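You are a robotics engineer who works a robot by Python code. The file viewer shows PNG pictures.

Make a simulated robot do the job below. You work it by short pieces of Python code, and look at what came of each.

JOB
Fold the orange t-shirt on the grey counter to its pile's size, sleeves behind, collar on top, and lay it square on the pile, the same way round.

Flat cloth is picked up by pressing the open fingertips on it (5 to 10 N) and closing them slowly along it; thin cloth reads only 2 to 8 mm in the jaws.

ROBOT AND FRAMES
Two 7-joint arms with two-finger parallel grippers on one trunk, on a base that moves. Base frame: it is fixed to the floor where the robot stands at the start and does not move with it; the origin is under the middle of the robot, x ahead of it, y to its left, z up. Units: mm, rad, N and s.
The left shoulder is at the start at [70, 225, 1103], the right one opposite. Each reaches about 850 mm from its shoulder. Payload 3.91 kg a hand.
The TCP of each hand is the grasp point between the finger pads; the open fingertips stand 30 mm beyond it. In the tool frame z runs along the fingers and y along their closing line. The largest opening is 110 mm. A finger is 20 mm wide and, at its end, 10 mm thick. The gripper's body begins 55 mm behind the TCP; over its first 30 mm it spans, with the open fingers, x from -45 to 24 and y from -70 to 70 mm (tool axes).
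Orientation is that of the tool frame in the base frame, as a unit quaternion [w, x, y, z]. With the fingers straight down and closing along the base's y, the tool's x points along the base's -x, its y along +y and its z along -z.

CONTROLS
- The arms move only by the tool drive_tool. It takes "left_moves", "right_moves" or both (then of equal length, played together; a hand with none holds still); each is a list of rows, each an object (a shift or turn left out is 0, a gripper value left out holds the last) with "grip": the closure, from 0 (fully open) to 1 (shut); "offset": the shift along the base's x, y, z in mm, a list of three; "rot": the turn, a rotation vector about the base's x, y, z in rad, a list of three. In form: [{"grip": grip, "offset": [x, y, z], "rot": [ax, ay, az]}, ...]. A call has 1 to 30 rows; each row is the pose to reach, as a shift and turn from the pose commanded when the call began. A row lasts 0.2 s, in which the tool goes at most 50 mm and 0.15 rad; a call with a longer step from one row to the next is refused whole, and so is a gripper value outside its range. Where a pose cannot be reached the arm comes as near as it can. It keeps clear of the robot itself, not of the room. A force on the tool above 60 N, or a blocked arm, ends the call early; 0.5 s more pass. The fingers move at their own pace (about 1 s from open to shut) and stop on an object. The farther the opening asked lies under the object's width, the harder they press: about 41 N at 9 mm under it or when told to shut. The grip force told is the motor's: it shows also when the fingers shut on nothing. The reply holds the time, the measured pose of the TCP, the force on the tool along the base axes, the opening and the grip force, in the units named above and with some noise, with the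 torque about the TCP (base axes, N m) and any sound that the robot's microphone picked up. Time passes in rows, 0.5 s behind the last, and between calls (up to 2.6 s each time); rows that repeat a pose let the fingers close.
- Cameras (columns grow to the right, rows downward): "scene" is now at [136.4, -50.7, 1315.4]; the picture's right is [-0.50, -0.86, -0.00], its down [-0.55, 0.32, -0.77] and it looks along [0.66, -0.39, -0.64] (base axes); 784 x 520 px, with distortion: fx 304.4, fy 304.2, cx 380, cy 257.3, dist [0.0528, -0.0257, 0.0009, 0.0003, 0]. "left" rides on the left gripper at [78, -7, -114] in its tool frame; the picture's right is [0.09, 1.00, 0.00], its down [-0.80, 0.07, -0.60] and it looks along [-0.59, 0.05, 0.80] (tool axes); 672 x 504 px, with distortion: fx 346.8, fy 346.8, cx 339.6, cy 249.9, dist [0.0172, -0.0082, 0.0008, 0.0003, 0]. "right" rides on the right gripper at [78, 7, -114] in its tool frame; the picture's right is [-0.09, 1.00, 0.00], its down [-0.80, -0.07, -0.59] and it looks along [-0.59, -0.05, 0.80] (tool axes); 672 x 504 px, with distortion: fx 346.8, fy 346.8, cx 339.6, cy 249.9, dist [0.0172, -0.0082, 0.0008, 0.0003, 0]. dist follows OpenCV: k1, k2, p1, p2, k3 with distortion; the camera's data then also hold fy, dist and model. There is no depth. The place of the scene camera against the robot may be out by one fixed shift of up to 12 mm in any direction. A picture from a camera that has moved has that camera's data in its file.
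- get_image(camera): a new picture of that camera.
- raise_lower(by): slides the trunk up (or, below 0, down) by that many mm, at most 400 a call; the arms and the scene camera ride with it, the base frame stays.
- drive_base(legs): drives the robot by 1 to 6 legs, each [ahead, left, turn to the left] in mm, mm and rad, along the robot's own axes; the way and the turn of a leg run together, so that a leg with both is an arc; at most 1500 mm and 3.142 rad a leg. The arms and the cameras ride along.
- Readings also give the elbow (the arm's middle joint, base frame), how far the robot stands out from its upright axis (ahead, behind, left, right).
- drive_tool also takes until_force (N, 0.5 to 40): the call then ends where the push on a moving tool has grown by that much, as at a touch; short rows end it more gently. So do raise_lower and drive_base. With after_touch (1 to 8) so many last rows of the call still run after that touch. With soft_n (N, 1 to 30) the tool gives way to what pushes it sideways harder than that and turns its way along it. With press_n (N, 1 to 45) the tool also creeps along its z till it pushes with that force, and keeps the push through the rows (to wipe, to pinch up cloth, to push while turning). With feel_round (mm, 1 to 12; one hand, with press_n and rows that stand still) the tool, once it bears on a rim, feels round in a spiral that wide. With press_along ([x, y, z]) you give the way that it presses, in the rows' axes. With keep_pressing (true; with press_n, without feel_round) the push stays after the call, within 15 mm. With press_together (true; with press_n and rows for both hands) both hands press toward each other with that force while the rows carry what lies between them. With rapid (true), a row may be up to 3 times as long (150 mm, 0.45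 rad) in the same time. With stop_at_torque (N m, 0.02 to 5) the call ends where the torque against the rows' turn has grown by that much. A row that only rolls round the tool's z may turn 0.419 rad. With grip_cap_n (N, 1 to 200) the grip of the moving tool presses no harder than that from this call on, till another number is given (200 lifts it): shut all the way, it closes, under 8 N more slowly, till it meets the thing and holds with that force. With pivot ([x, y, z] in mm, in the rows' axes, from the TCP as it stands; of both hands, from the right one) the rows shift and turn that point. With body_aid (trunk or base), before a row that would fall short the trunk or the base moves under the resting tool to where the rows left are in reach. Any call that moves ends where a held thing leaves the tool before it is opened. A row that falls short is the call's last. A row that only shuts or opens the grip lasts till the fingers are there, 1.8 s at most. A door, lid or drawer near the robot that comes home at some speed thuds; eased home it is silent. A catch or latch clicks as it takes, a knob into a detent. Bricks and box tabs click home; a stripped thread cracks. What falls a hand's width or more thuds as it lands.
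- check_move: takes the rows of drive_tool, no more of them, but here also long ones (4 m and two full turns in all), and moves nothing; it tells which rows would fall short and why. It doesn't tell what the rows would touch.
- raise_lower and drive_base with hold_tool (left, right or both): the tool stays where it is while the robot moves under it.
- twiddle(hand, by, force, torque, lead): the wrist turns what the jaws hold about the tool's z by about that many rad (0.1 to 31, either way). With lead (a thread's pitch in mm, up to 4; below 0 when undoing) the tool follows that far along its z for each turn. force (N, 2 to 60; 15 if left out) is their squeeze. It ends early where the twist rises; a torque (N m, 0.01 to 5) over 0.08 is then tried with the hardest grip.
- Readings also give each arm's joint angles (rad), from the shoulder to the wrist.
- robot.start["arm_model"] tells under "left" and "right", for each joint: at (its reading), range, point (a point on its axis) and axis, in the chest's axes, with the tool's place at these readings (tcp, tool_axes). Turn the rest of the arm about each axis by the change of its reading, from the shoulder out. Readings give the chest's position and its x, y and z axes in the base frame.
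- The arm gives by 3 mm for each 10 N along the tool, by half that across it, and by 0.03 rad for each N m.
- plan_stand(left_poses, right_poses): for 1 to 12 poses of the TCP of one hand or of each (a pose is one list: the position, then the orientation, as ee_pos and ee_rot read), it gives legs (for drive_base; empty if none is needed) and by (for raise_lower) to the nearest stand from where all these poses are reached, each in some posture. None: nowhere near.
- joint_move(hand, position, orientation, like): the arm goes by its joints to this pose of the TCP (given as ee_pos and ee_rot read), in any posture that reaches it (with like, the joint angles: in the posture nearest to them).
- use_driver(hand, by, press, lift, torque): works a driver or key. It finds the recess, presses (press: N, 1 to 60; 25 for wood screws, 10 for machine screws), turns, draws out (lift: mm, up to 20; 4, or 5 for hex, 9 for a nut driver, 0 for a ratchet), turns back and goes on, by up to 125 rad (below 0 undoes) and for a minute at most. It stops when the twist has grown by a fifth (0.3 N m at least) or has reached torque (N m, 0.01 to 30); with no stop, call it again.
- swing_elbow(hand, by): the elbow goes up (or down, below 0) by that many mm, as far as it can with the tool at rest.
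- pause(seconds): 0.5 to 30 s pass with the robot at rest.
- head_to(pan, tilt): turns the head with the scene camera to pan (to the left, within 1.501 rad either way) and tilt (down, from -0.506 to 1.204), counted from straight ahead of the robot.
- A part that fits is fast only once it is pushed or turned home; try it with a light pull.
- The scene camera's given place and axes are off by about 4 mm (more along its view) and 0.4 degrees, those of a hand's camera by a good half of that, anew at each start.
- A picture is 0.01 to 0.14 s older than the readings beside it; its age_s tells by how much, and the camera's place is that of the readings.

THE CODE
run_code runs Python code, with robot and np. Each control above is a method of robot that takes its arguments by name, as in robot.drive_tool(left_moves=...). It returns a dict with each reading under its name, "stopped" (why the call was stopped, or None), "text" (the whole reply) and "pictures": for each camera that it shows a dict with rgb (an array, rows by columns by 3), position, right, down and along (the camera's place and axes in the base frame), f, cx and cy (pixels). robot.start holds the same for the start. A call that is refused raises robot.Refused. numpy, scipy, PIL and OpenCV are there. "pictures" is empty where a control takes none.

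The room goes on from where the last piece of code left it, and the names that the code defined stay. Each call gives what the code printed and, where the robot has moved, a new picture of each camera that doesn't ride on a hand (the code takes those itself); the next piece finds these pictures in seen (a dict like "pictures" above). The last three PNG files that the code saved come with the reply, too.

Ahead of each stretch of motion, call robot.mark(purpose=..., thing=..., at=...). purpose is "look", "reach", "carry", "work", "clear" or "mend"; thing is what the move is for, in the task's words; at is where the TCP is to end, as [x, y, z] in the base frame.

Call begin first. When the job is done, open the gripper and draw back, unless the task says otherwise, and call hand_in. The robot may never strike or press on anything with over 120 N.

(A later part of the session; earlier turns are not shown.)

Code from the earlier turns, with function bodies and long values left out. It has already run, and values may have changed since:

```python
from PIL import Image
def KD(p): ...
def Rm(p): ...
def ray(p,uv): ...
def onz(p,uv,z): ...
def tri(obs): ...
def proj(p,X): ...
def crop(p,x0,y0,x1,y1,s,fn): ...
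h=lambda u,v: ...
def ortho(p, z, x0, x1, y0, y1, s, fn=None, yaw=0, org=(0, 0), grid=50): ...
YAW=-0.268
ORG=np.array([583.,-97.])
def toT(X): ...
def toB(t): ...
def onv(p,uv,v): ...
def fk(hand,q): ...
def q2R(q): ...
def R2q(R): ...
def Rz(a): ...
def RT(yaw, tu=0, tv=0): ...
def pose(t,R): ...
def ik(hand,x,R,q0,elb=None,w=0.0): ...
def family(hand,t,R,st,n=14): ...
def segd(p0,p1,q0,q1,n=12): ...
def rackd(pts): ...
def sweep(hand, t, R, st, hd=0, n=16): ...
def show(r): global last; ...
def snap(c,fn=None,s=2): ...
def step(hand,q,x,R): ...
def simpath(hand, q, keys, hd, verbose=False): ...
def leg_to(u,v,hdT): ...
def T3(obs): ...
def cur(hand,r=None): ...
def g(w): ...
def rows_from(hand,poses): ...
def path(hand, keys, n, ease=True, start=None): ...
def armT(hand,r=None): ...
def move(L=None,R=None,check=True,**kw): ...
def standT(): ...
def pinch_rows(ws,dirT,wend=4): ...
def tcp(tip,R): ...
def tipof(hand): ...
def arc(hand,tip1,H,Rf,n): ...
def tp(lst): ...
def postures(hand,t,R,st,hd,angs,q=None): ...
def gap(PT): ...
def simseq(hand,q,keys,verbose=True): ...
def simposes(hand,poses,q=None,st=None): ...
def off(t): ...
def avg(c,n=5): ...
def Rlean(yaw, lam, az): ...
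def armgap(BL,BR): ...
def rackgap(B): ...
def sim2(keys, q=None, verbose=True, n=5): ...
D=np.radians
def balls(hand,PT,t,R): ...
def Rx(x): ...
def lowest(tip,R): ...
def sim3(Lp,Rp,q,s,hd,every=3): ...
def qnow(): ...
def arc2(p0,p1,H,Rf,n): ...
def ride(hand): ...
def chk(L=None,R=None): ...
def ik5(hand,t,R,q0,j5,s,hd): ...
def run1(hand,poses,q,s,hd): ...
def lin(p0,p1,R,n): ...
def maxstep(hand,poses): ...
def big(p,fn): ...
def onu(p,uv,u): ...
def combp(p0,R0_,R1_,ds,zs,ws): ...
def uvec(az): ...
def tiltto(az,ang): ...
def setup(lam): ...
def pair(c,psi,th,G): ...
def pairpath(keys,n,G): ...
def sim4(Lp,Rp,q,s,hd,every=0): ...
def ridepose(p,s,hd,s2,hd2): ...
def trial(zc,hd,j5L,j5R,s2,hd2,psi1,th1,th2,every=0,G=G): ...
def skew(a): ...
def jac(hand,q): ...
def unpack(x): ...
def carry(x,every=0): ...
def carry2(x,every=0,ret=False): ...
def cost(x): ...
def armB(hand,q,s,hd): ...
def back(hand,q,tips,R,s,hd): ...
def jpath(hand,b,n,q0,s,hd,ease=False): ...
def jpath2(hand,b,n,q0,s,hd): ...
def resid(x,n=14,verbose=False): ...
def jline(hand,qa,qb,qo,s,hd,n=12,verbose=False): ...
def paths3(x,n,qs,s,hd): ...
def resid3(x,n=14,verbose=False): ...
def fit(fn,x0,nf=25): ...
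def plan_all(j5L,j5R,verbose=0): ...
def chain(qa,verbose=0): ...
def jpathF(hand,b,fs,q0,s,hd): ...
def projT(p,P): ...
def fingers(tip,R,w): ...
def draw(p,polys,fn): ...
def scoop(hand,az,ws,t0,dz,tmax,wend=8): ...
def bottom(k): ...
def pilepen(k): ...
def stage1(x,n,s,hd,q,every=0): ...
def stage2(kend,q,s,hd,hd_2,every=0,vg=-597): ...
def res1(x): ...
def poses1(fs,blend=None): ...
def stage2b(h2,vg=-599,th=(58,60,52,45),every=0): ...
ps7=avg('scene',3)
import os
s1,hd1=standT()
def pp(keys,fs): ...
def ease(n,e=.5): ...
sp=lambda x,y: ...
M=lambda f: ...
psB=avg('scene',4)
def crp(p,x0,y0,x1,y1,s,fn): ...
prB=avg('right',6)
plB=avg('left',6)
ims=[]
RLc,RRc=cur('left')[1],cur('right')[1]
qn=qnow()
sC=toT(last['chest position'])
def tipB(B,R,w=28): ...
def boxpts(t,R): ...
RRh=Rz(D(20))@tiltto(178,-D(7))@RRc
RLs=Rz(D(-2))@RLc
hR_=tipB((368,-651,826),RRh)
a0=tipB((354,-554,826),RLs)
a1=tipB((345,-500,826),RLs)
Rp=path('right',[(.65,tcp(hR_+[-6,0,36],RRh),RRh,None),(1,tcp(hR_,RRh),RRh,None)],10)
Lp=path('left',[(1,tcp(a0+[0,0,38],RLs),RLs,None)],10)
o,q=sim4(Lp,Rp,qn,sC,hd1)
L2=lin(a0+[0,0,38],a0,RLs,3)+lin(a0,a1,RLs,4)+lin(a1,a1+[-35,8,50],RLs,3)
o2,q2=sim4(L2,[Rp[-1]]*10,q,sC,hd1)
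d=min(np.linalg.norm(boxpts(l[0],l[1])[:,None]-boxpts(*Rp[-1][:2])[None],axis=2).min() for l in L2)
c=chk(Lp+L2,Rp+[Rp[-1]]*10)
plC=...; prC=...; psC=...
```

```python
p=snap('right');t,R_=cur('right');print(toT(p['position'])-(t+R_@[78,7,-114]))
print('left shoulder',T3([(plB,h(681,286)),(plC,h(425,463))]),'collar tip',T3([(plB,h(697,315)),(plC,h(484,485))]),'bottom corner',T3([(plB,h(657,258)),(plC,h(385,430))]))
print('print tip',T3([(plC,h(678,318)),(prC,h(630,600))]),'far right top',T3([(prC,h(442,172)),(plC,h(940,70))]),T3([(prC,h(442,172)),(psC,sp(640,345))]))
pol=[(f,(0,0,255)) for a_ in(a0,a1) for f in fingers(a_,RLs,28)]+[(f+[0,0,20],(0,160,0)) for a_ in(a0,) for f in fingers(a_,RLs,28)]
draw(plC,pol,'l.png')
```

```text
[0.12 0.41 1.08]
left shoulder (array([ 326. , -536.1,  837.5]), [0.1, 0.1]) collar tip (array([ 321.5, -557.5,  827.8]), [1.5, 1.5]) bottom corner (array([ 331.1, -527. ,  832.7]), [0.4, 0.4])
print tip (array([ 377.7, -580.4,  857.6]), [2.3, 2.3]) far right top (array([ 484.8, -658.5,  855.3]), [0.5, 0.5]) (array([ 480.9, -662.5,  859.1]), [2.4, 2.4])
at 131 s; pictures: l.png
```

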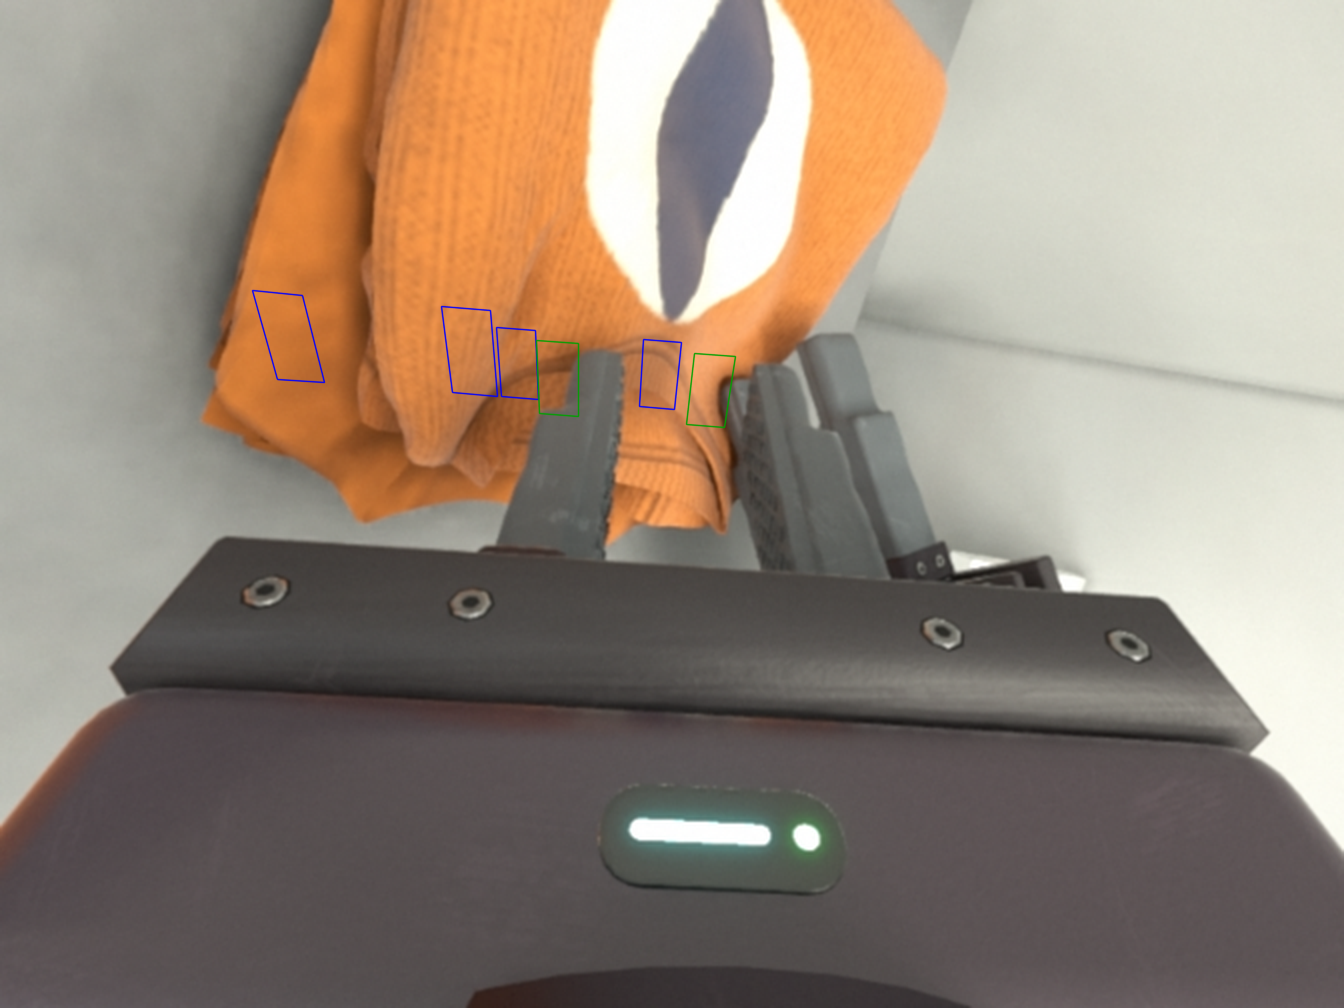

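```python
RLs=cur('left')[1];t0=tipof('left')
a0=tipB((353,-553,826),RLs);am=tipB((348,-527,825),RLs)
pts=[t0+(a0-t0)*f for f in(.2,.55,.87)]+[a0+(am-a0)*f for f in(.08,.35,.7,1)]
r=move([(tcp(p,RLs),RLs,None) for p in pts],None)
prD=avg('right',3);plD=avg('left',3);psD=avg('scene',4);big(prD,'r.png');big(plD,'l.png');Image.fromarray(psD['rgb'][140:320,360:560]).resize((1200,1080),Image.LANCZOS).save('s.png')
```

```text
t 133.2 stopped None base [326.0, -242.0, -0.649] chest [332.4, -246.3, 1329.9]
left T [ 340.1 -529.4  862.7] elbT [ 101. -115. 1092.] F [0.1, -1.9, 0.4] w 28.1 gf 0.0 q [ 0.61 -0.03 -0.92  0.95 -0.14 -0.68 -1.22]
right T [ 357.1 -654.4  848.5] elbT [ -81. -573. 1101.] F [0.8, 3.0, 1.4] w 28.4 gf 0.1 q [ 0.61  0.23 -0.02  0.6  -0.78 -0.19 -1.69]
  | left joints allow a turn about the tool's z of: [3.665, -0.524]
  | stands out: [730.0, 260.0, 290.0, 400.0]
rack clearance (centre line) 102
at 133 s; pictures: scene, r.png, l.png, s.png
```

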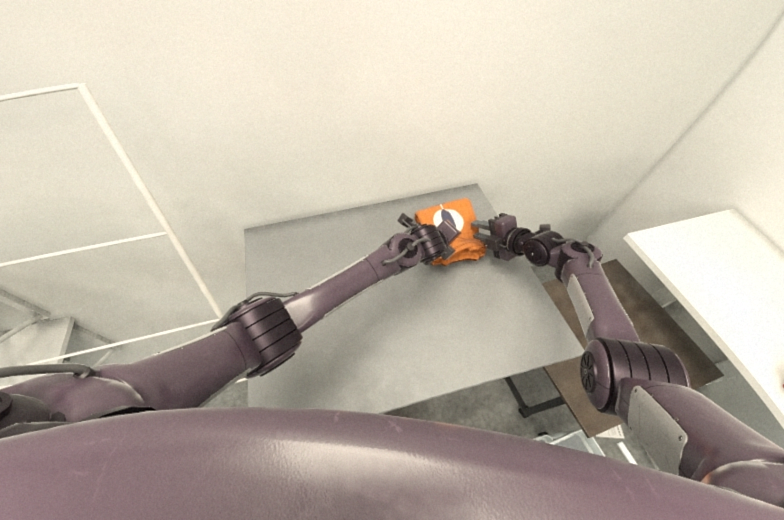

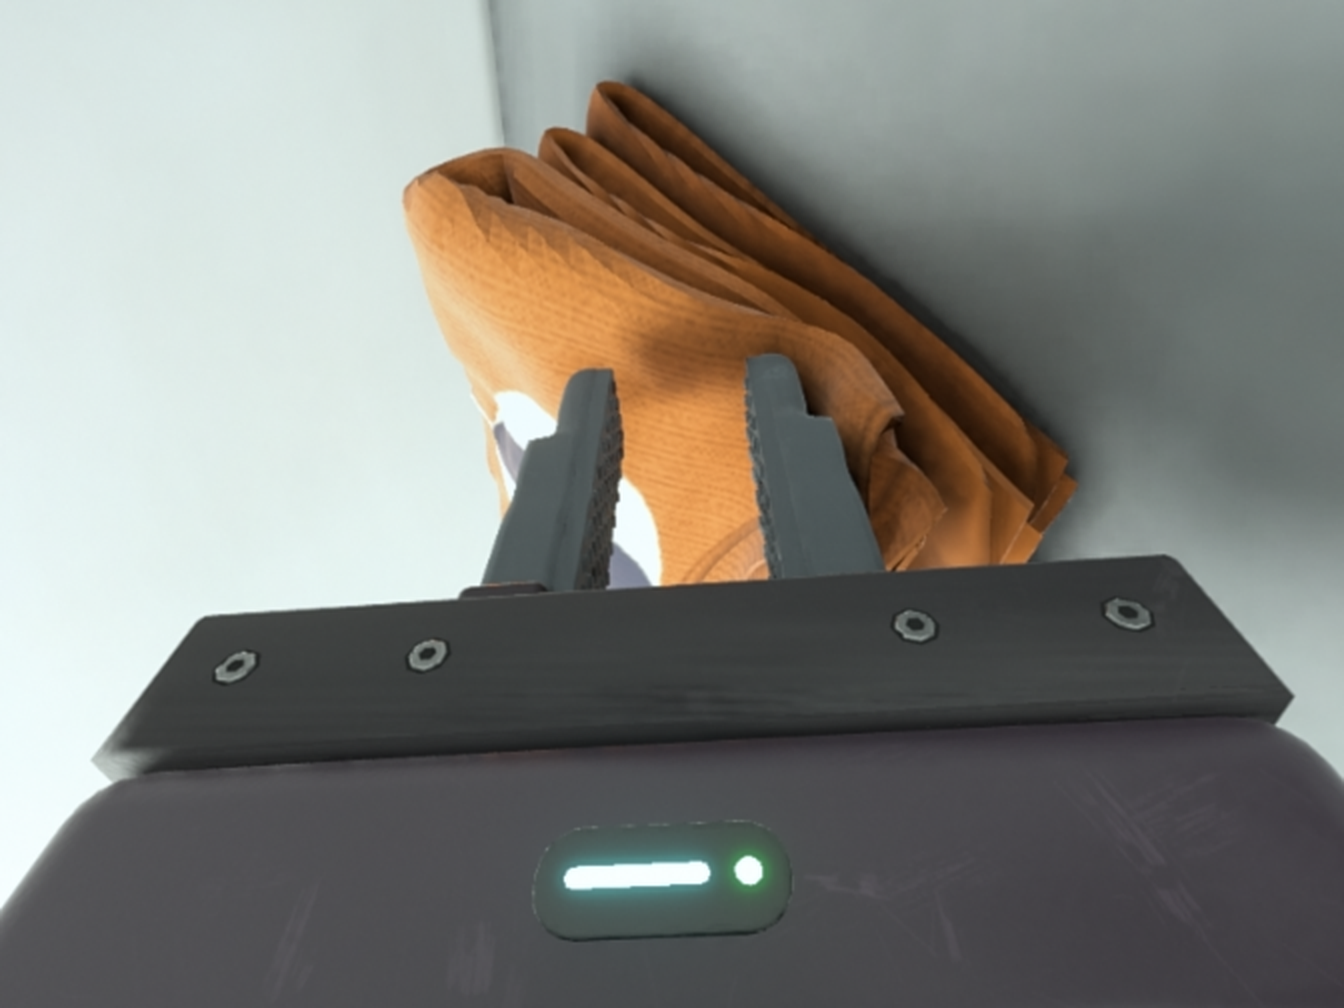

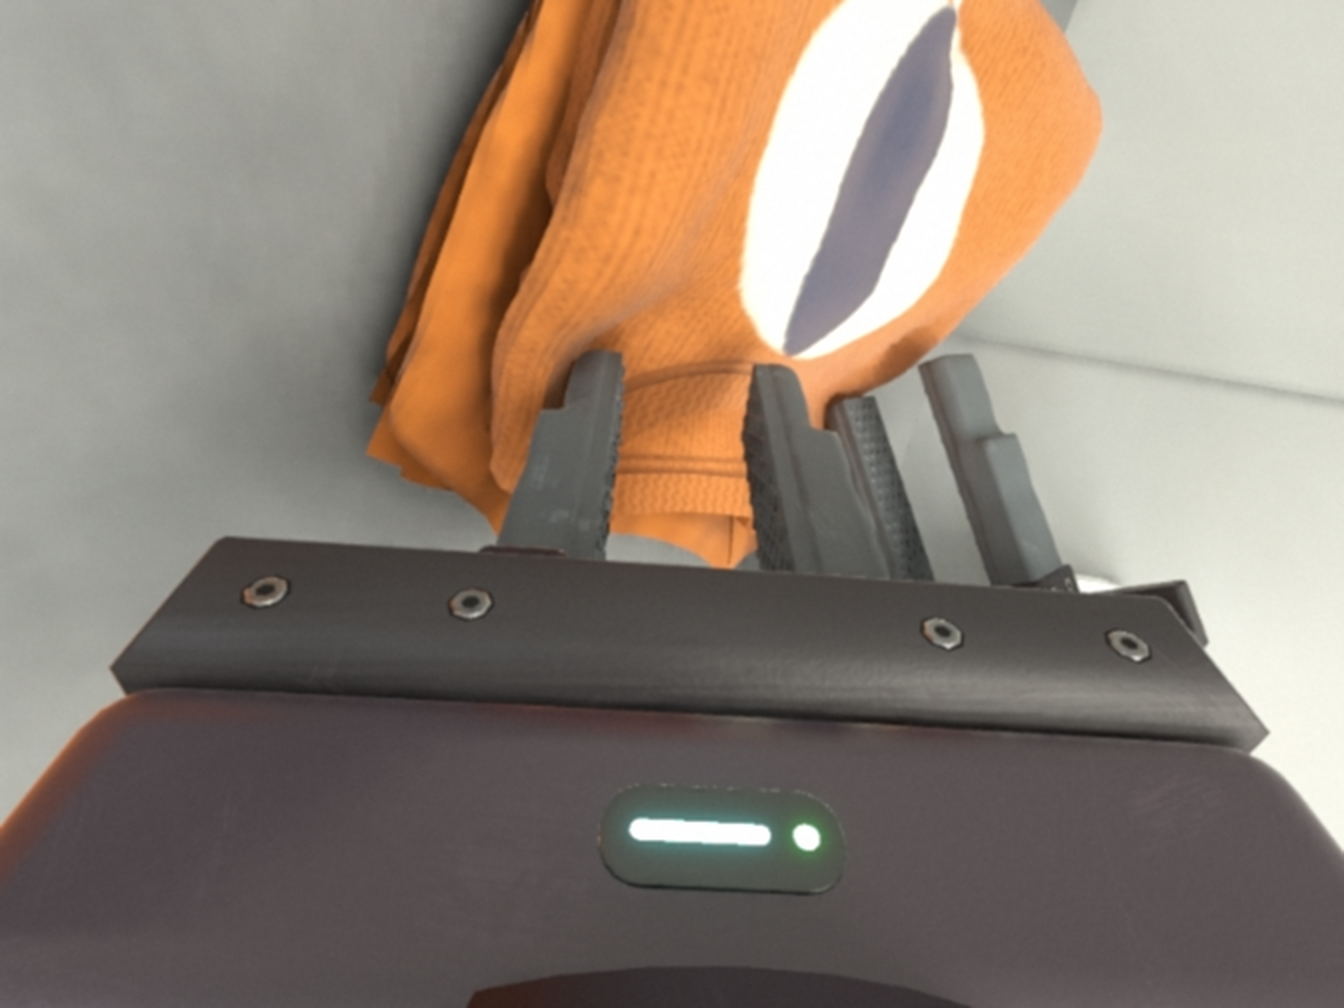

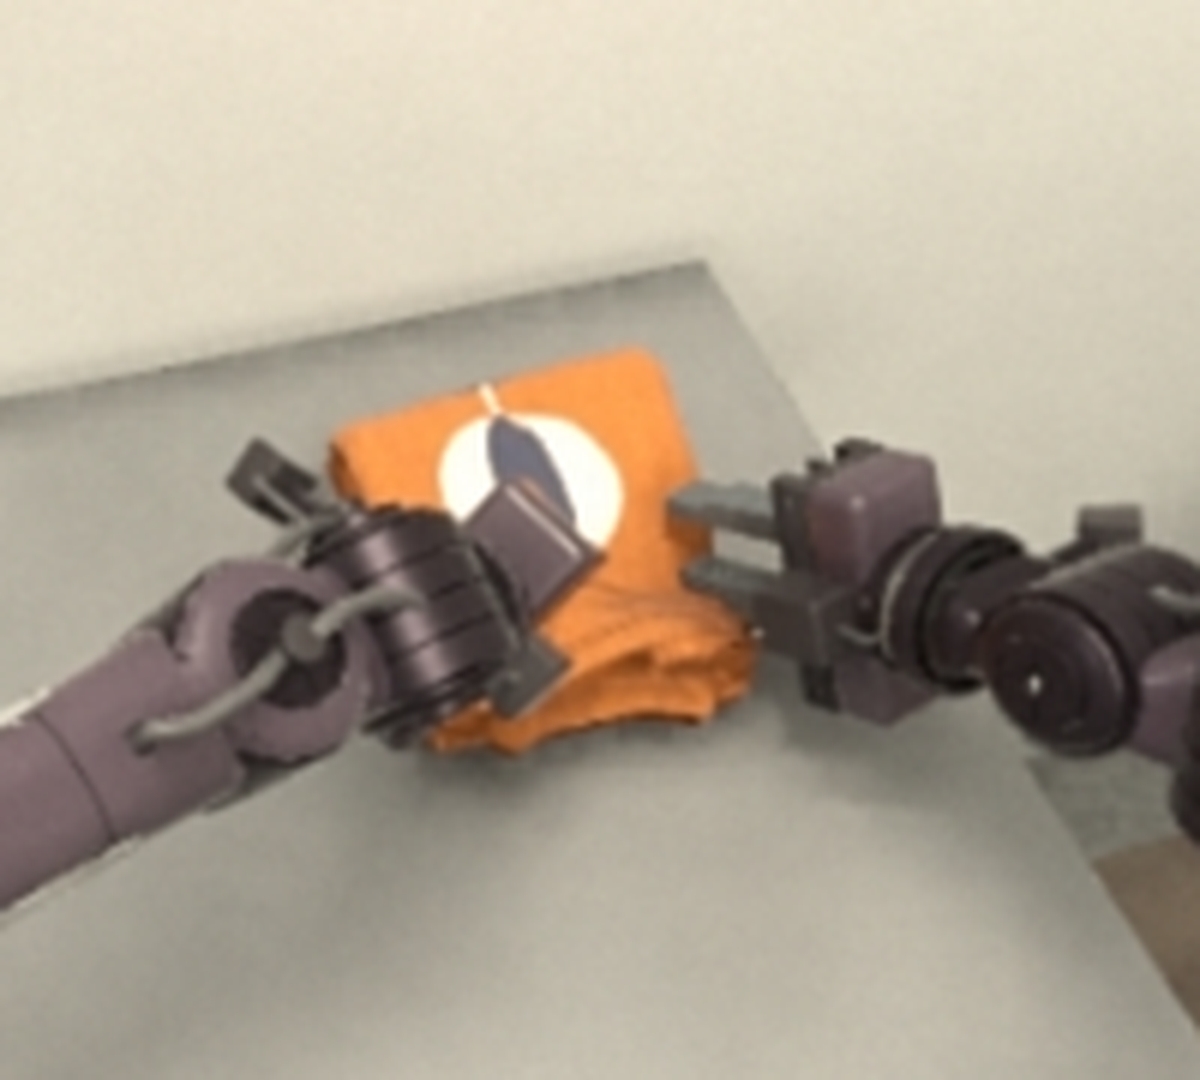

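```python
RLs=cur('left')[1]
Bs=[(346,-524,821),(343,-517,818),(340,-508,817),(337,-498,817),(334,-489,820),(328,-482,832),(320,-478,850),(313,-477,866),(310,-477,872)]
L=[(tcp(tipB(b,RLs),RLs),RLs,None) for b in Bs]
print(sim4(L,[(*cur('right'),None)]*len(L),qnow(),toT(last['chest position']),hd1))
r=move(L,None)
prE=avg('right',3);plE=avg('left',3);psE=avg('scene',4);big(prE,'r.png');big(plE,'l.png');Image.fromarray(psE['rgb'][140:320,360:560]).resize((1200,1080),Image.LANCZOS).save('s.png')
```

```text
({'arms': 65, 'rack': 18, 'eL': 0, 'eR': 0, 'j2L': -0.04, 'j2R': 0.23, 'cam': 0}, {'left': array([ 0.46,  0.16, -0.89,  1.4 , -0.19, -0.89, -1.18]), 'right': array([ 0.62,  0.23, -0.03,  0.55, -0.78, -0.17, -1.71])})
t 135.6 stopped None base [326.0, -242.0, -0.649] chest [332.2, -245.7, 1330.5]
left T [ 302.4 -478.9  909.2] elbT [  85.  -46. 1067.] F [1.8, 1.0, -0.1] w 28.4 gf 0.1 q [ 0.45  0.16 -0.88  1.41 -0.18 -0.89 -1.2 ]
right T [ 357.9 -655.7  843.7] elbT [ -76. -575. 1107.] F [1.4, 1.3, 3.0] w 28.1 gf 0.1 q [ 0.63  0.23 -0.03  0.54 -0.78 -0.16 -1.72]
  | left joints allow a turn about the tool's z of: [3.665, -1.222]
  | stands out: [730.0, 260.0, 330.0, 400.0]
rack clearance (centre line) 90
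at 137 s; pictures: scene, r.png, l.png, s.png
```

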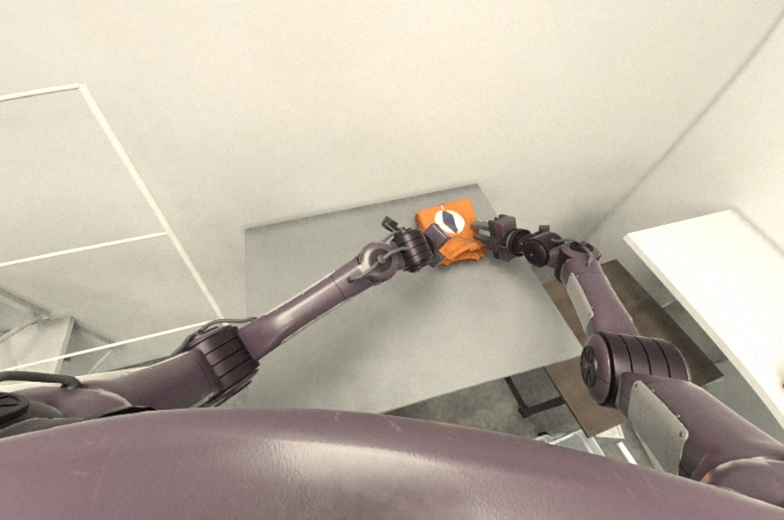

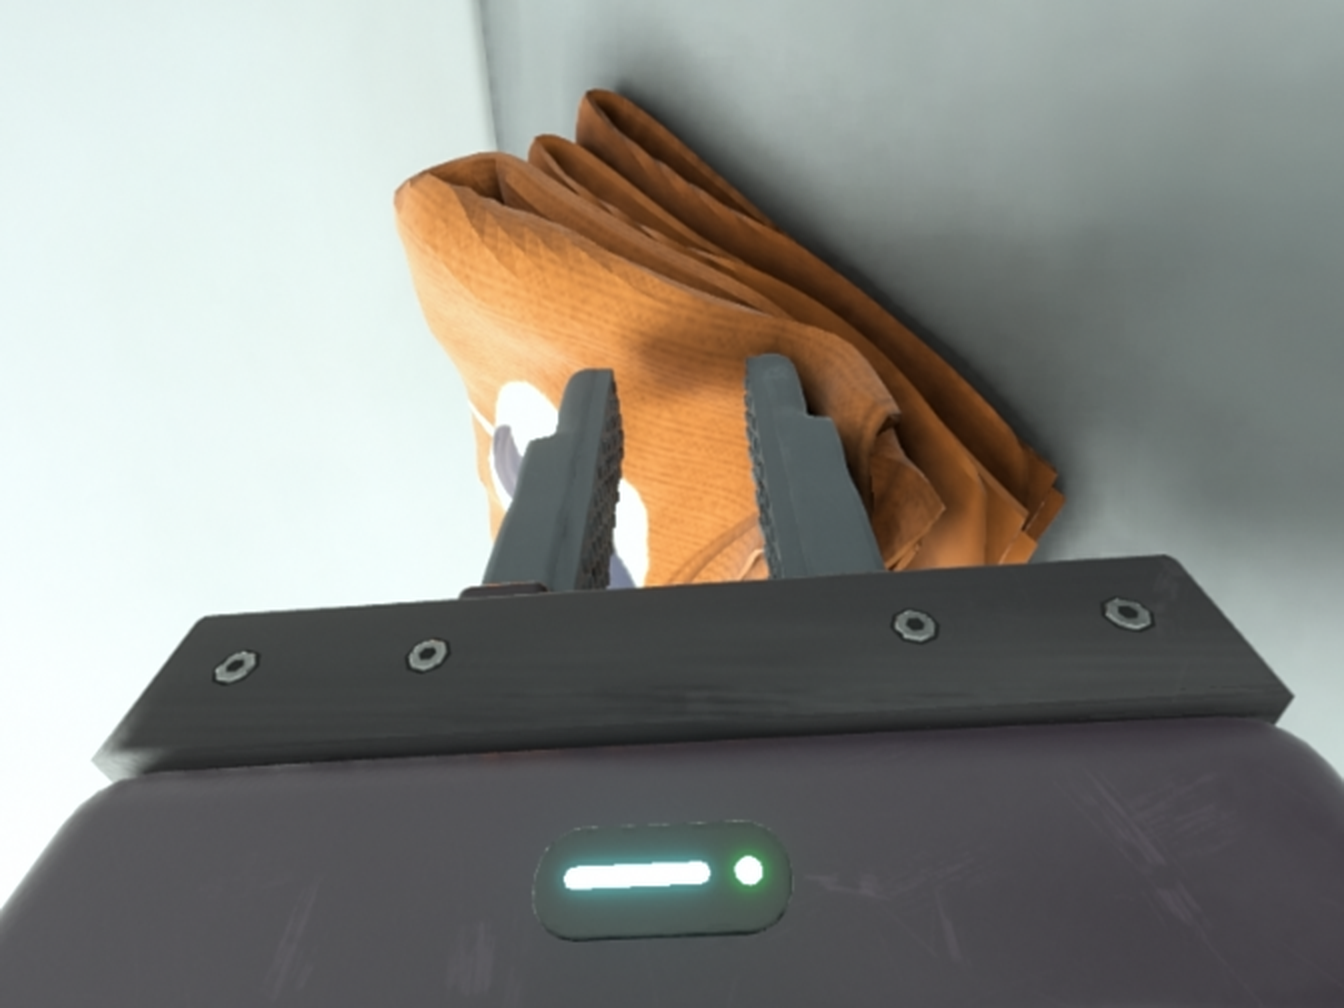

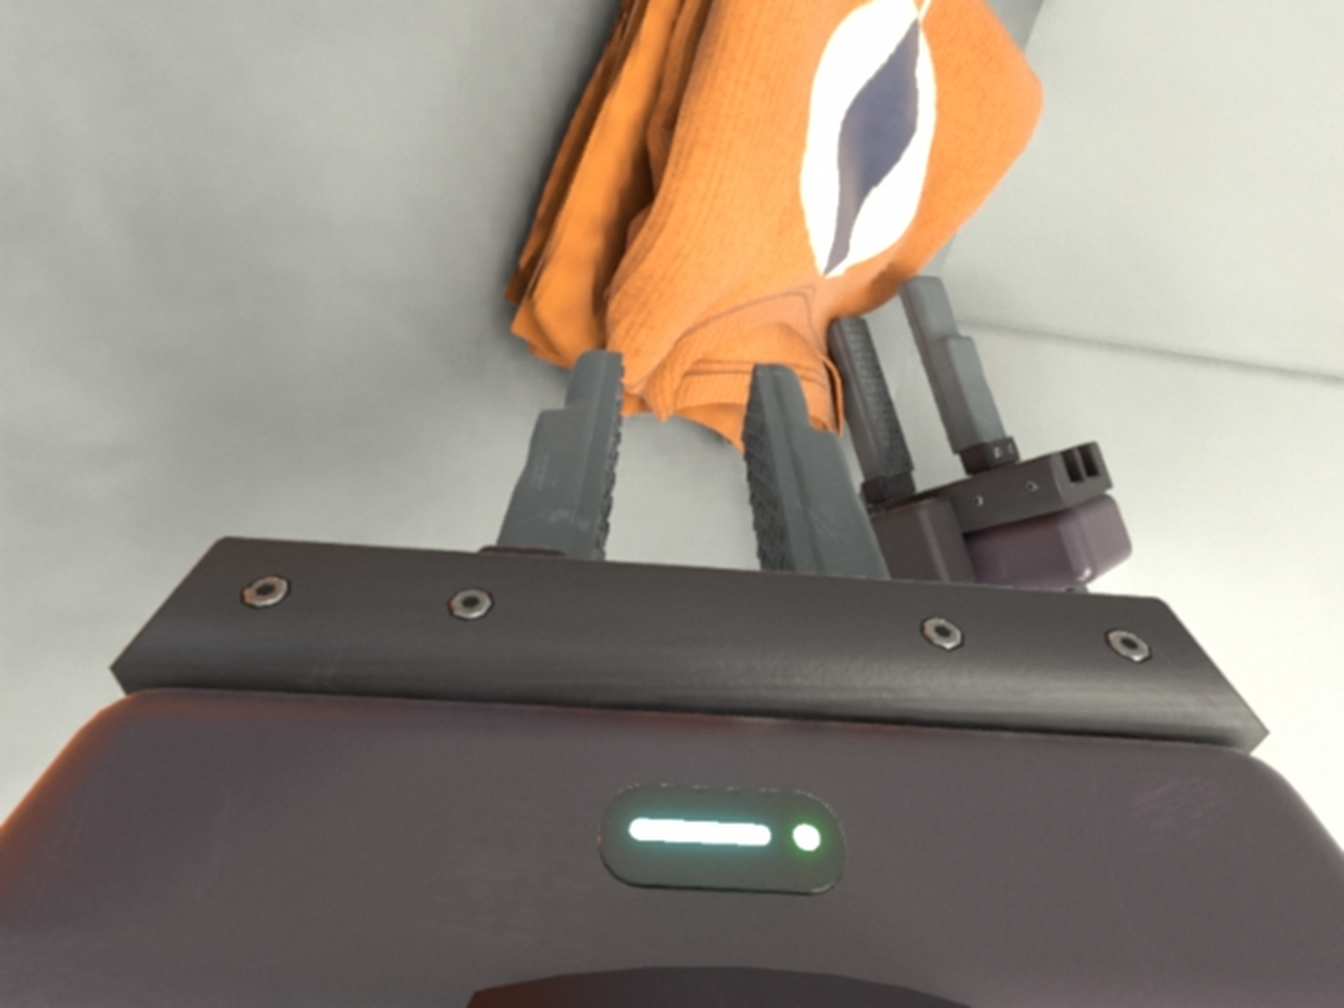

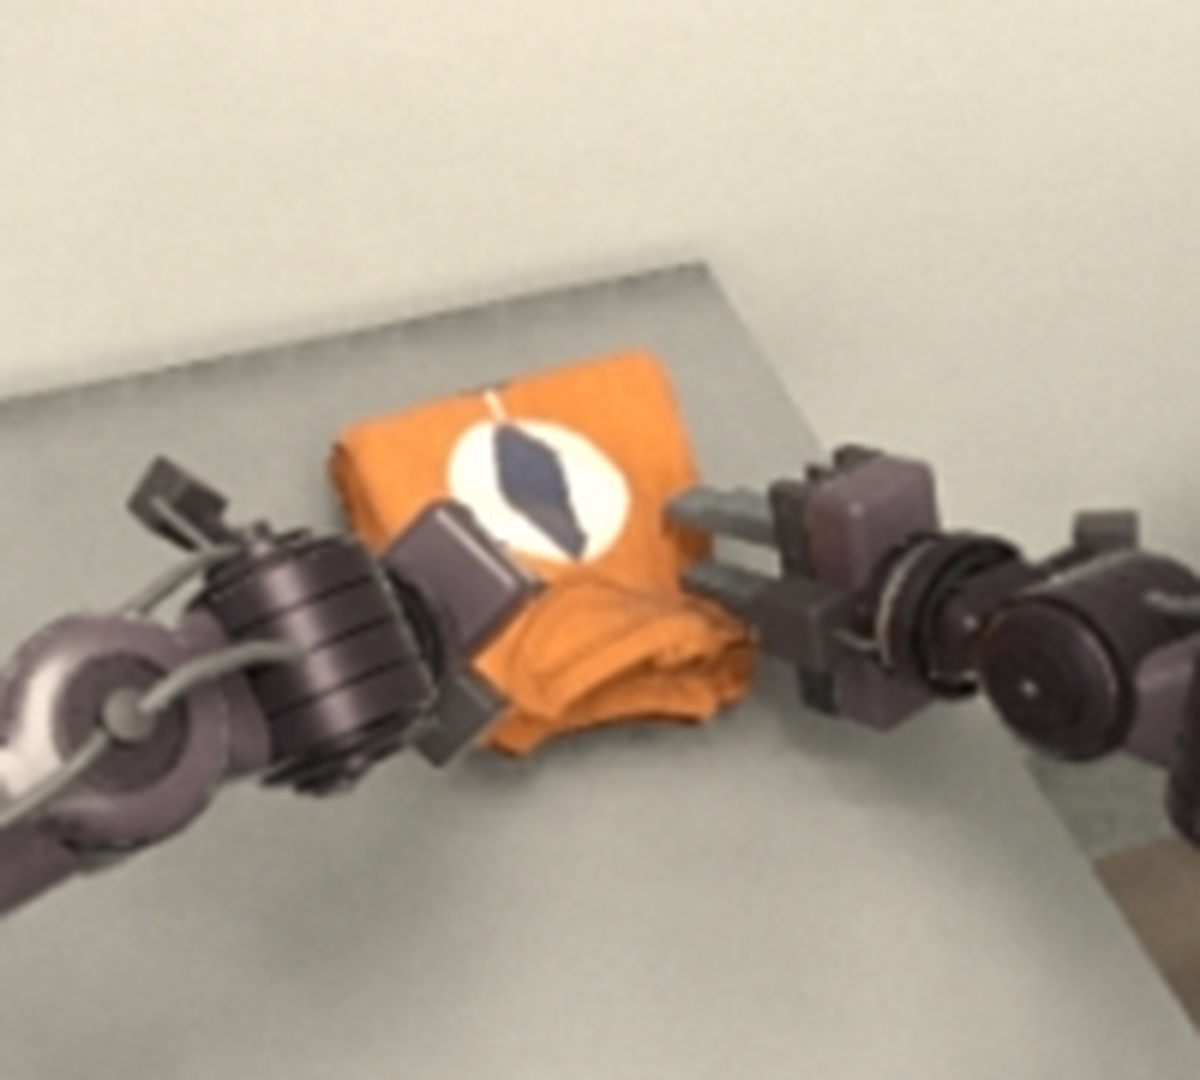

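```python
qn=qnow();sC=toT(last['chest position']);RLs=cur('left')[1];RRh=cur('right')[1];tL,tR=tipof('left'),tipof('right');print(tL,tR)
eR=np.array([290,-668,925.]);RRe=Rz(D(-8))@tiltto(195,-D(10))@RRh
Rp=path('right',[(.35,tcp(tR+[-4,-1,48],RRh),RRh,None),(1,tcp(eR,RRe),RRe,None)],10)
best=[]
for eL in((250,-480,925),(230,-470,930),(220,-490,930),(240,-450,930),(200,-480,930)):
  for yw,tl in((0,0),(15,0),(15,12),(30,12)):
    RLe=Rz(D(yw))@tiltto(135,-D(tl))@RLs
    Lp=path('left',[(1,tcp(eL,RLe),RLe,None)],10)
    o,q=sim4(Lp,Rp,qn,sC,hd1);B=armB('left',q['left'],sC,hd1)[0]
    # clearance of the scene camera's sight lines to the packet's corners
    cam=toT(psE['position']);m=999
    for P in((310,-495,820),(400,-495,830),(490,-500,840),(305,-580,830)):
        d=np.array(P)-cam;tt=np.clip((B[:,:3]-cam)@d/(d@d),0,1);m=min(m,(np.linalg.norm(B[:,:3]-cam-tt[:,None]*d,axis=1)-B[:,3]).min())
    print(eL,yw,tl,o,round(m),round(rackgap(B)))
```

```text
[ 315.8  -494.05  887.03] [ 381.8  -648.33  827.13]
(250, -480, 925) 0 0 {'arms': 115, 'rack': -3, 'eL': 0, 'eR': 0, 'j2L': 0.16, 'j2R': 0.23, 'cam': 0} -30 -3
(250, -480, 925) 15 0 {'arms': 115, 'rack': 10, 'eL': 0, 'eR': 0, 'j2L': 0.16, 'j2R': 0.23, 'cam': 0} -30 11
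(250, -480, 925) 15 12 {'arms': 110, 'rack': 20, 'eL': 0, 'eR': 0, 'j2L': 0.05, 'j2R': 0.23, 'cam': 0} -35 23
(250, -480, 925) 30 12 {'arms': 101, 'rack': 21, 'eL': 0, 'eR': 0, 'j2L': 0.02, 'j2R': 0.23, 'cam': 0} -60 23
(230, -470, 930) 0 0 {'arms': 115, 'rack': -13, 'eL': 0, 'eR': 0, 'j2L': 0.16, 'j2R': 0.23, 'cam': 0} -19 -13
(230, -470, 930) 15 0 {'arms': 115, 'rack': 0, 'eL': 0, 'eR': 0, 'j2L': 0.16, 'j2R': 0.23, 'cam': 0} -20 0
(230, -470, 930) 15 12 {'arms': 115, 'rack': 20, 'eL': 0, 'eR': 0, 'j2L': 0.09, 'j2R': 0.23, 'cam': 0} -42 23
(230, -470, 930) 30 12 {'arms': 114, 'rack': 20, 'eL': 0, 'eR': 0, 'j2L': 0.06, 'j2R': 0.23, 'cam': 0} -44 23
(220, -490, 930) 0 0 {'arms': 114, 'rack': 0, 'eL': 0, 'eR': 0, 'j2L': 0.16, 'j2R': 0.23, 'cam': 0} -26 0
(220, -490, 930) 15 0 {'arms': 114, 'rack': 14, 'eL': 0, 'eR': 0, 'j2L': 0.16, 'j2R': 0.23, 'cam': 0} -18 21
(220, -490, 930) 15 12 {'arms': 104, 'rack': 20, 'eL': 0, 'eR': 0, 'j2L': 0.04, 'j2R': 0.23, 'cam': 0} -44 23
(220, -490, 930) 30 12 {'arms': 96, 'rack': 21, 'eL': 0, 'eR': 0, 'j2L': 0.01, 'j2R': 0.23, 'cam': 0} -31 23
(240, -450, 930) 0 0 {'arms': 116, 'rack': -21, 'eL': 0, 'eR': 0, 'j2L': 0.17, 'j2R': 0.23, 'cam': 0} -29 -21
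(240, -450, 930) 15 0 {'arms': 116, 'rack': -20, 'eL': 0, 'eR': 0, 'j2L': 0.16, 'j2R': 0.23, 'cam': 0} -21 -20
(240, -450, 930) 15 12 {'arms': 116, 'rack': 18, 'eL': 0, 'eR': 0, 'j2L': 0.13, 'j2R': 0.23, 'cam': 0} -54 23
(240, -450, 930) 30 12 {'arms': 116, 'rack': 19, 'eL': 0, 'eR': 0, 'j2L': 0.12, 'j2R': 0.23, 'cam': 0} -36 23
(200, -480, 930) 0 0 {'arms': 115, 'rack': -11, 'eL': 0, 'eR': 0, 'j2L': 0.16, 'j2R': 0.23, 'cam': 0} -7 -11
(200, -480, 930) 15 0 {'arms': 115, 'rack': 6, 'eL': 0, 'eR': 0, 'j2L': 0.16, 'j2R': 0.23, 'cam': 0} -2 14
(200, -480, 930) 15 12 {'arms': 115, 'rack': 20, 'eL': 0, 'eR': 0, 'j2L': 0.08, 'j2R': 0.23, 'cam': 0} -26 23
(200, -480, 930) 30 12 {'arms': 109, 'rack': 20, 'eL': 0, 'eR': 0, 'j2L': 0.04, 'j2R': 0.23, 'cam': 0} -17 23
at 137 s; pictures: none, as the robot has not moved
```

```python
eR=np.array([345,-655,905.])
Rp=path('right',[(.6,tcp(tR+[-6,-1,52],RRh),RRh,None),(1,tcp(eR,RRh),RRh,None)],7)
robot.mark(purpose='clear',thing='folded orange t-shirt on the pile',at=toB(Rp[-1][0]).tolist())
r=move(None,Rp)
prF=avg('right',4);plF=avg('left',4);psF=avg('scene',5);big(prF,'r.png');big(plF,'l.png');Image.fromarray(psF['rgb'][140:320,360:560]).resize((1200,1080),Image.LANCZOS).save('s.png')
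```

```text
t 139.3 stopped None base [326.0, -242.0, -0.649] chest [332.2, -246.0, 1330.1]
left T [ 302.3 -478.7  909.4] elbT [  85.  -45. 1067.] F [0.6, 0.2, 0.4] w 28.4 gf 0.1 q [ 0.45  0.16 -0.88  1.42 -0.18 -0.89 -1.2 ]
right T [ 320.  -661.2  920.8] elbT [-138. -570. 1073.] F [0.4, 2.7, -1.2] w 28.6 gf 0.0 q [ 0.39  0.29  0.08  1.11 -0.94 -0.38 -1.44]
  | right joints allow a turn about the tool's z of: [2.793, -3.142]
  | stands out: [690.0, 260.0, 330.0, 430.0]
rack clearance (centre line) 90
at 139 s; pictures: scene, r.png, l.png, s.png
```

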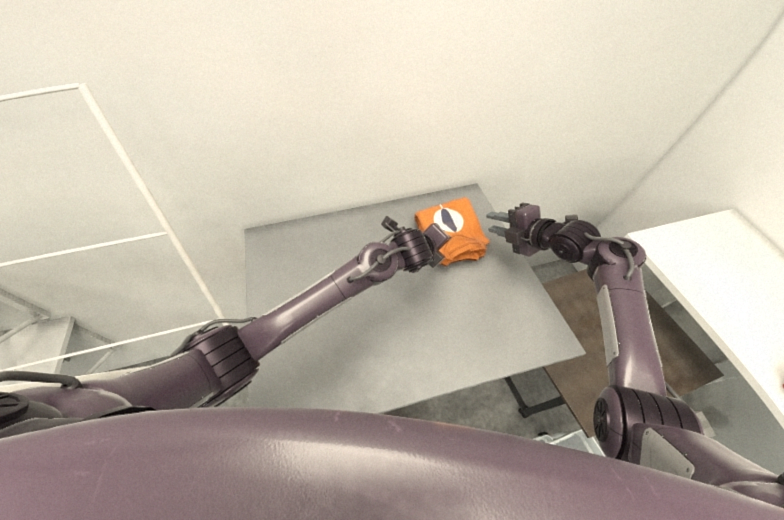

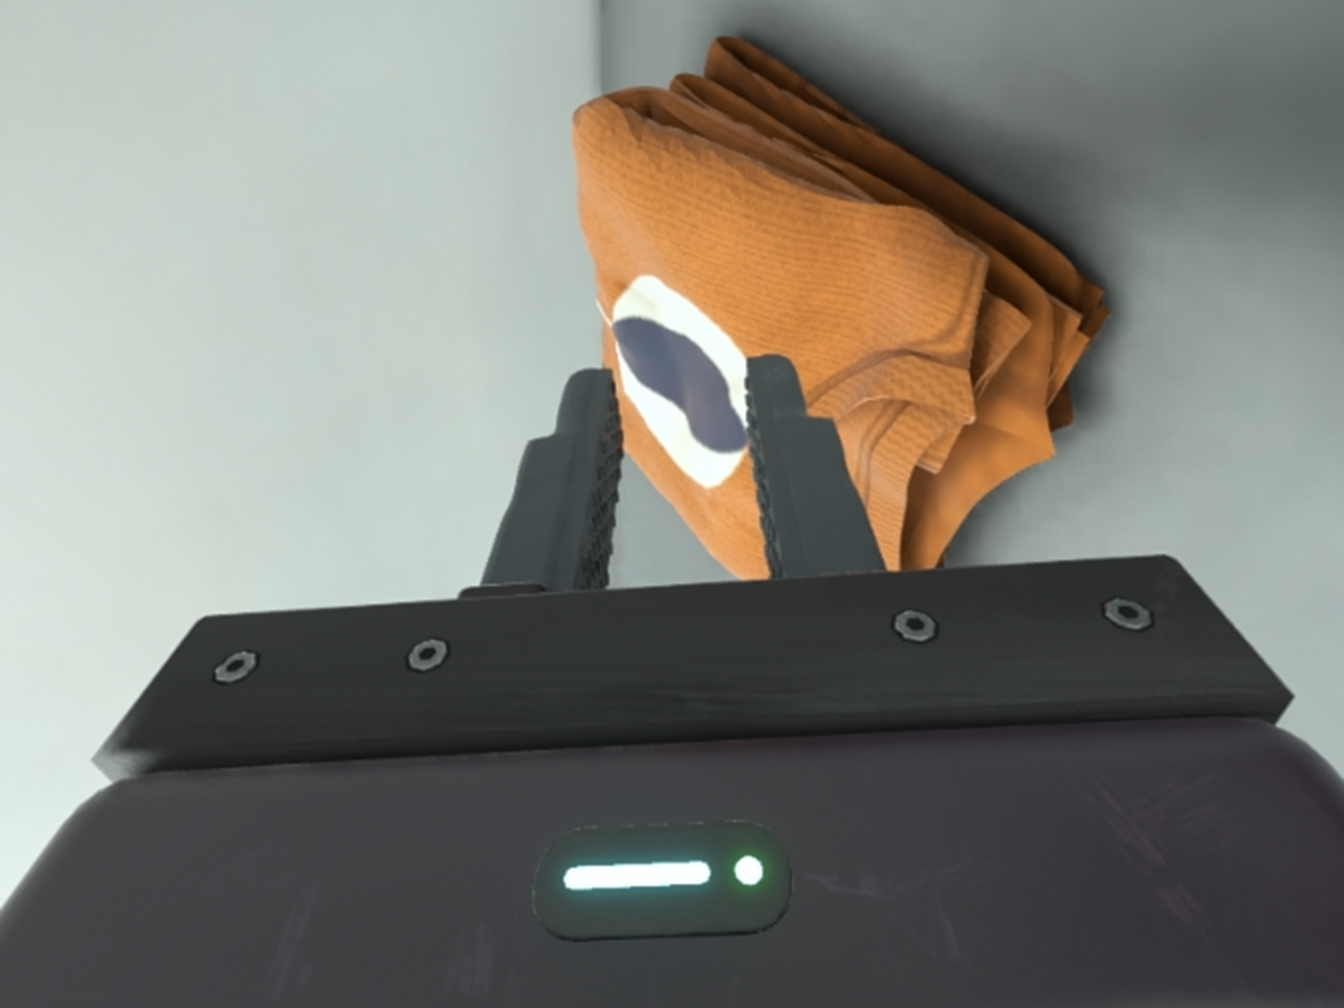

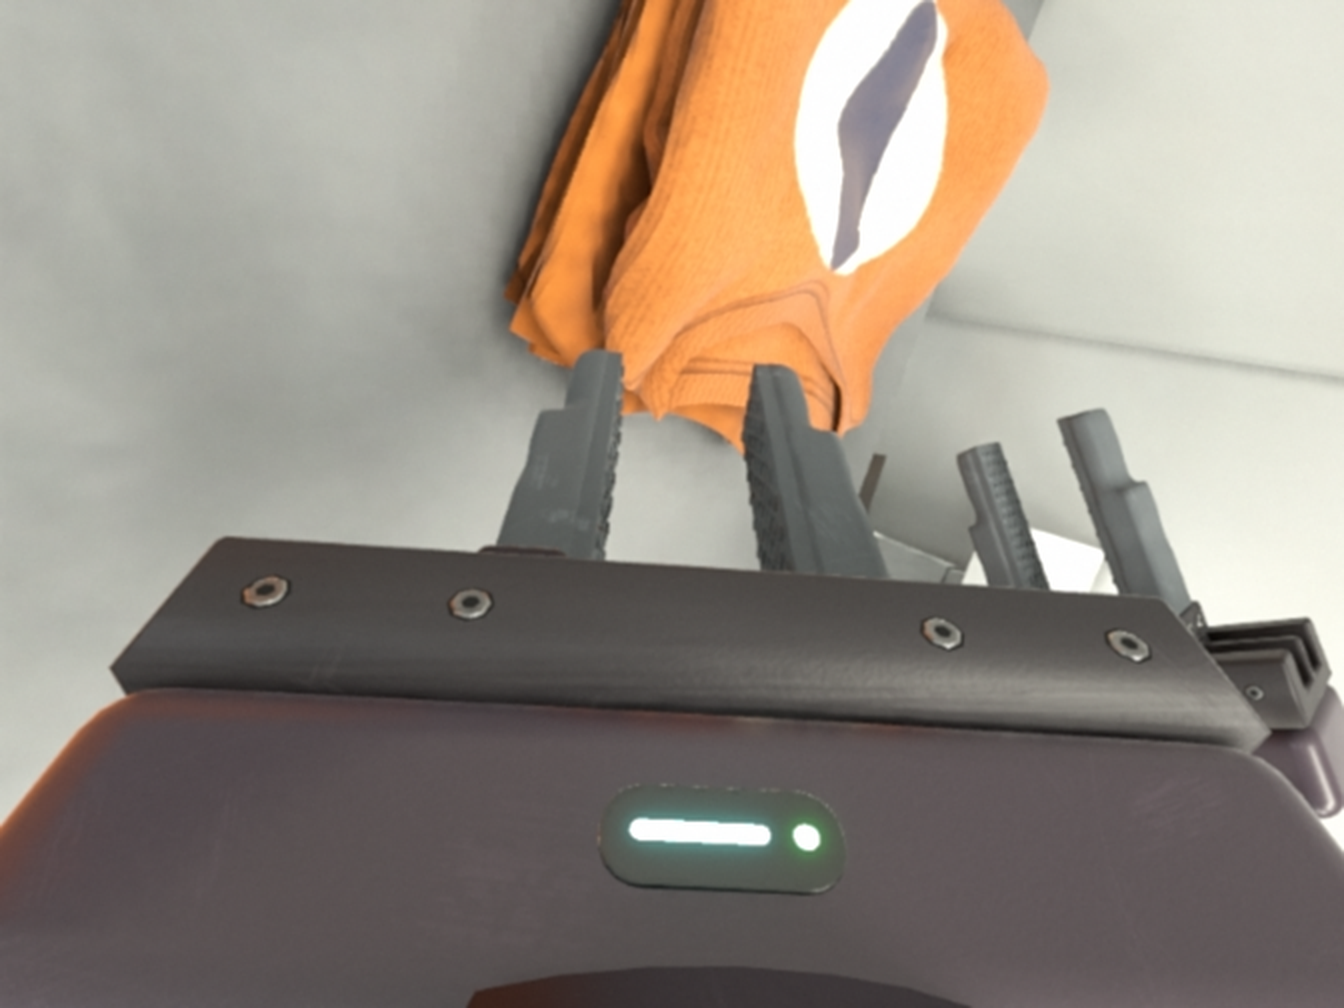

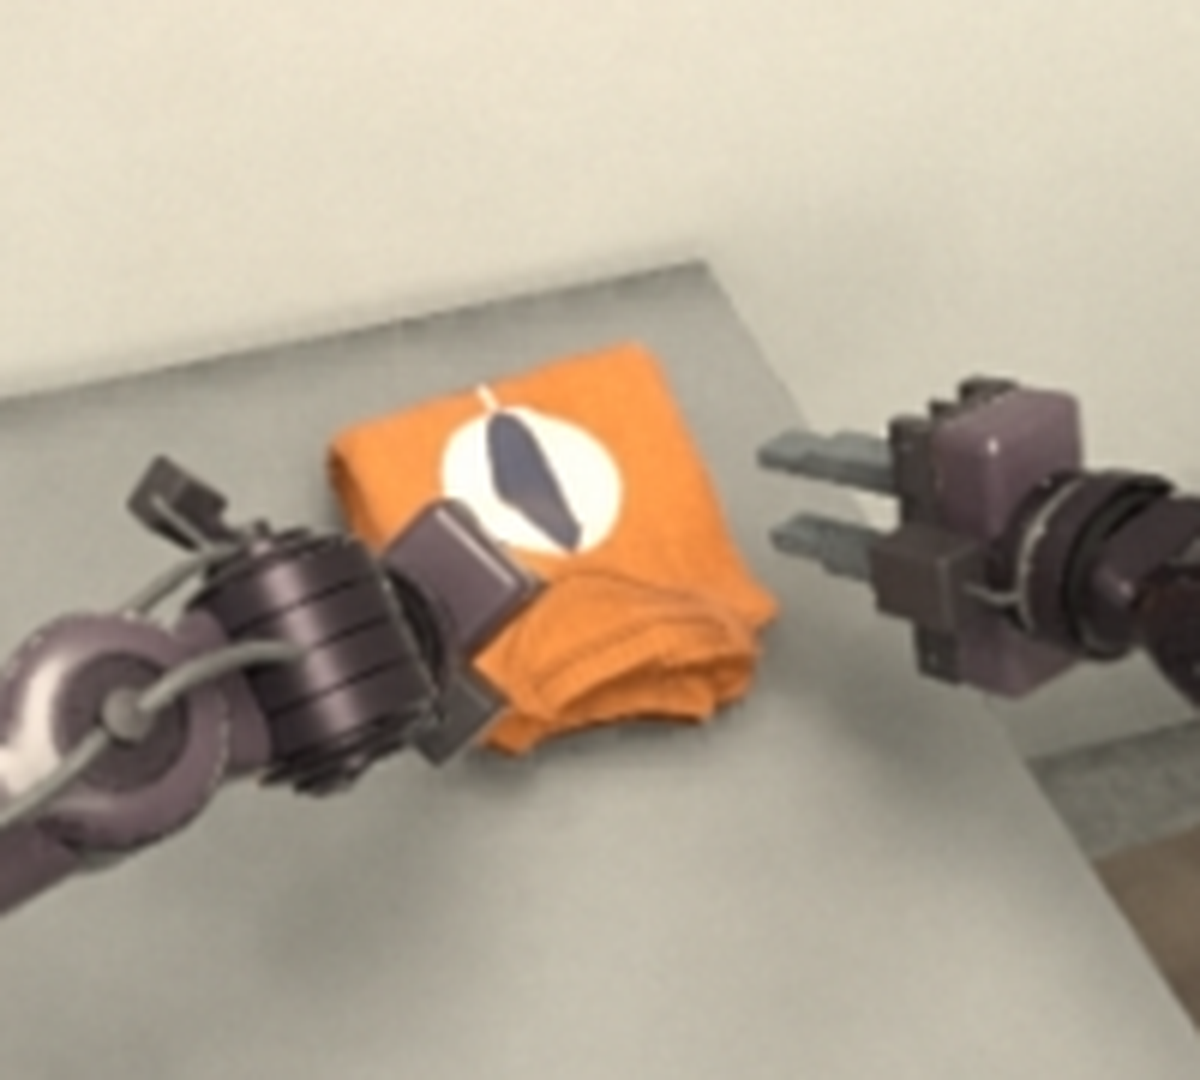

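```python
print('far right top',T3([(prF,h(580,108)),(psF,sp(638,345))]))
print('right shoulder',T3([(prF,h(988,260)),(psF,sp(778,612))]))
print('right collar tip',T3([(prF,h(975,422)),(psF,sp(755,655))]))
print('left collar tip',T3([(plF,h(659,420)),(psF,sp(545,722))]))
print('left shoulder',T3([(plF,h(625,390)),(psF,sp(478,665))]))
print('print near tip',T3([(plF,h(836,268)),(psF,sp(574,548))]),'print top',T3([(prF,h(614,324)),(psF,sp(498,412)),(plF,h(932,0))]))
print('collar V',T3([(plF,h(825,283)),(psF,sp(592,572))]))
print('pile: left shoulder',toT(onz(plF,h(511,329),808)),'left collar tip',toT(onz(psF,sp(520,753),812)),'right collar tip',toT(onz(prF,h(1054,457),810)),'far right',toT(onz(prF,h(680,75),806)))
for z in(825,835,845):print(z,'far left',toT(onz(psF,sp(330,442),z)).round(),'left edge',[toT(onz(plF,h(*p),z)).round().tolist() for p in((605,310),(612,275),(655,190),(680,90),(705,0))],'hem right',toT(onz(prF,h(1030,322),z-10)).round())
ims=[]
for p,z in((psF,840),(ps7,812)):
    ortho(p,z,270,560,-720,-450,2.5,'t.png',yaw=YAW,org=ORG,grid=50);ims.append(np.array(Image.open('t.png')))
os.remove('t.png');Image.fromarray(np.hstack(ims)).save('o.png')
```

```text
far right top (array([ 481.4, -662. ,  858.5]), [2.6, 2.6])
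right shoulder (array([ 332.6, -676.2,  826.1]), [2.5, 2.5])
right collar tip (array([ 307.6, -647.9,  839.3]), [0.5, 0.5])
left collar tip (array([ 307.3, -549.6,  823.1]), [0.7, 0.7])
left shoulder (array([ 317.7, -511. ,  857.6]), [8.1, 8.1])
print near tip (array([ 379.7, -589.2,  845.8]), [2.2, 2.2]) print top (array([ 463.3, -581.1,  853.1]), [1.4, 2.8, 1.8])
collar V (array([ 375.2, -599.3,  833.5]), [0.1, 0.1])
pile: left shoulder [ 320.29 -492.12  808.  ] left collar tip [ 301.36 -537.73  812.  ] right collar tip [ 294.65 -631.17  810.  ] far right [ 492.62 -660.61  806.  ]
825 far left [ 492. -510.  825.] left edge [[335.0, -511.0, 825.0], [345.0, -510.0, 825.0], [374.0, -516.0, 825.0], [402.0, -514.0, 825.0], [427.0, -513.0, 825.0]] hem right [ 318. -663.  815.]
835 far left [ 483. -506.  835.] left edge [[334.0, -504.0, 835.0], [344.0, -503.0, 835.0], [371.0, -509.0, 835.0], [398.0, -507.0, 835.0], [421.0, -506.0, 835.0]] hem right [ 313. -669.  825.]
845 far left [ 475. -502.  845.] left edge [[333.0, -497.0, 845.0], [342.0, -496.0, 845.0], [368.0, -501.0, 845.0], [393.0, -499.0, 845.0], [415.0, -499.0, 845.0]] hem right [ 309. -675.  835.]
at 139 s; pictures: o.png
```

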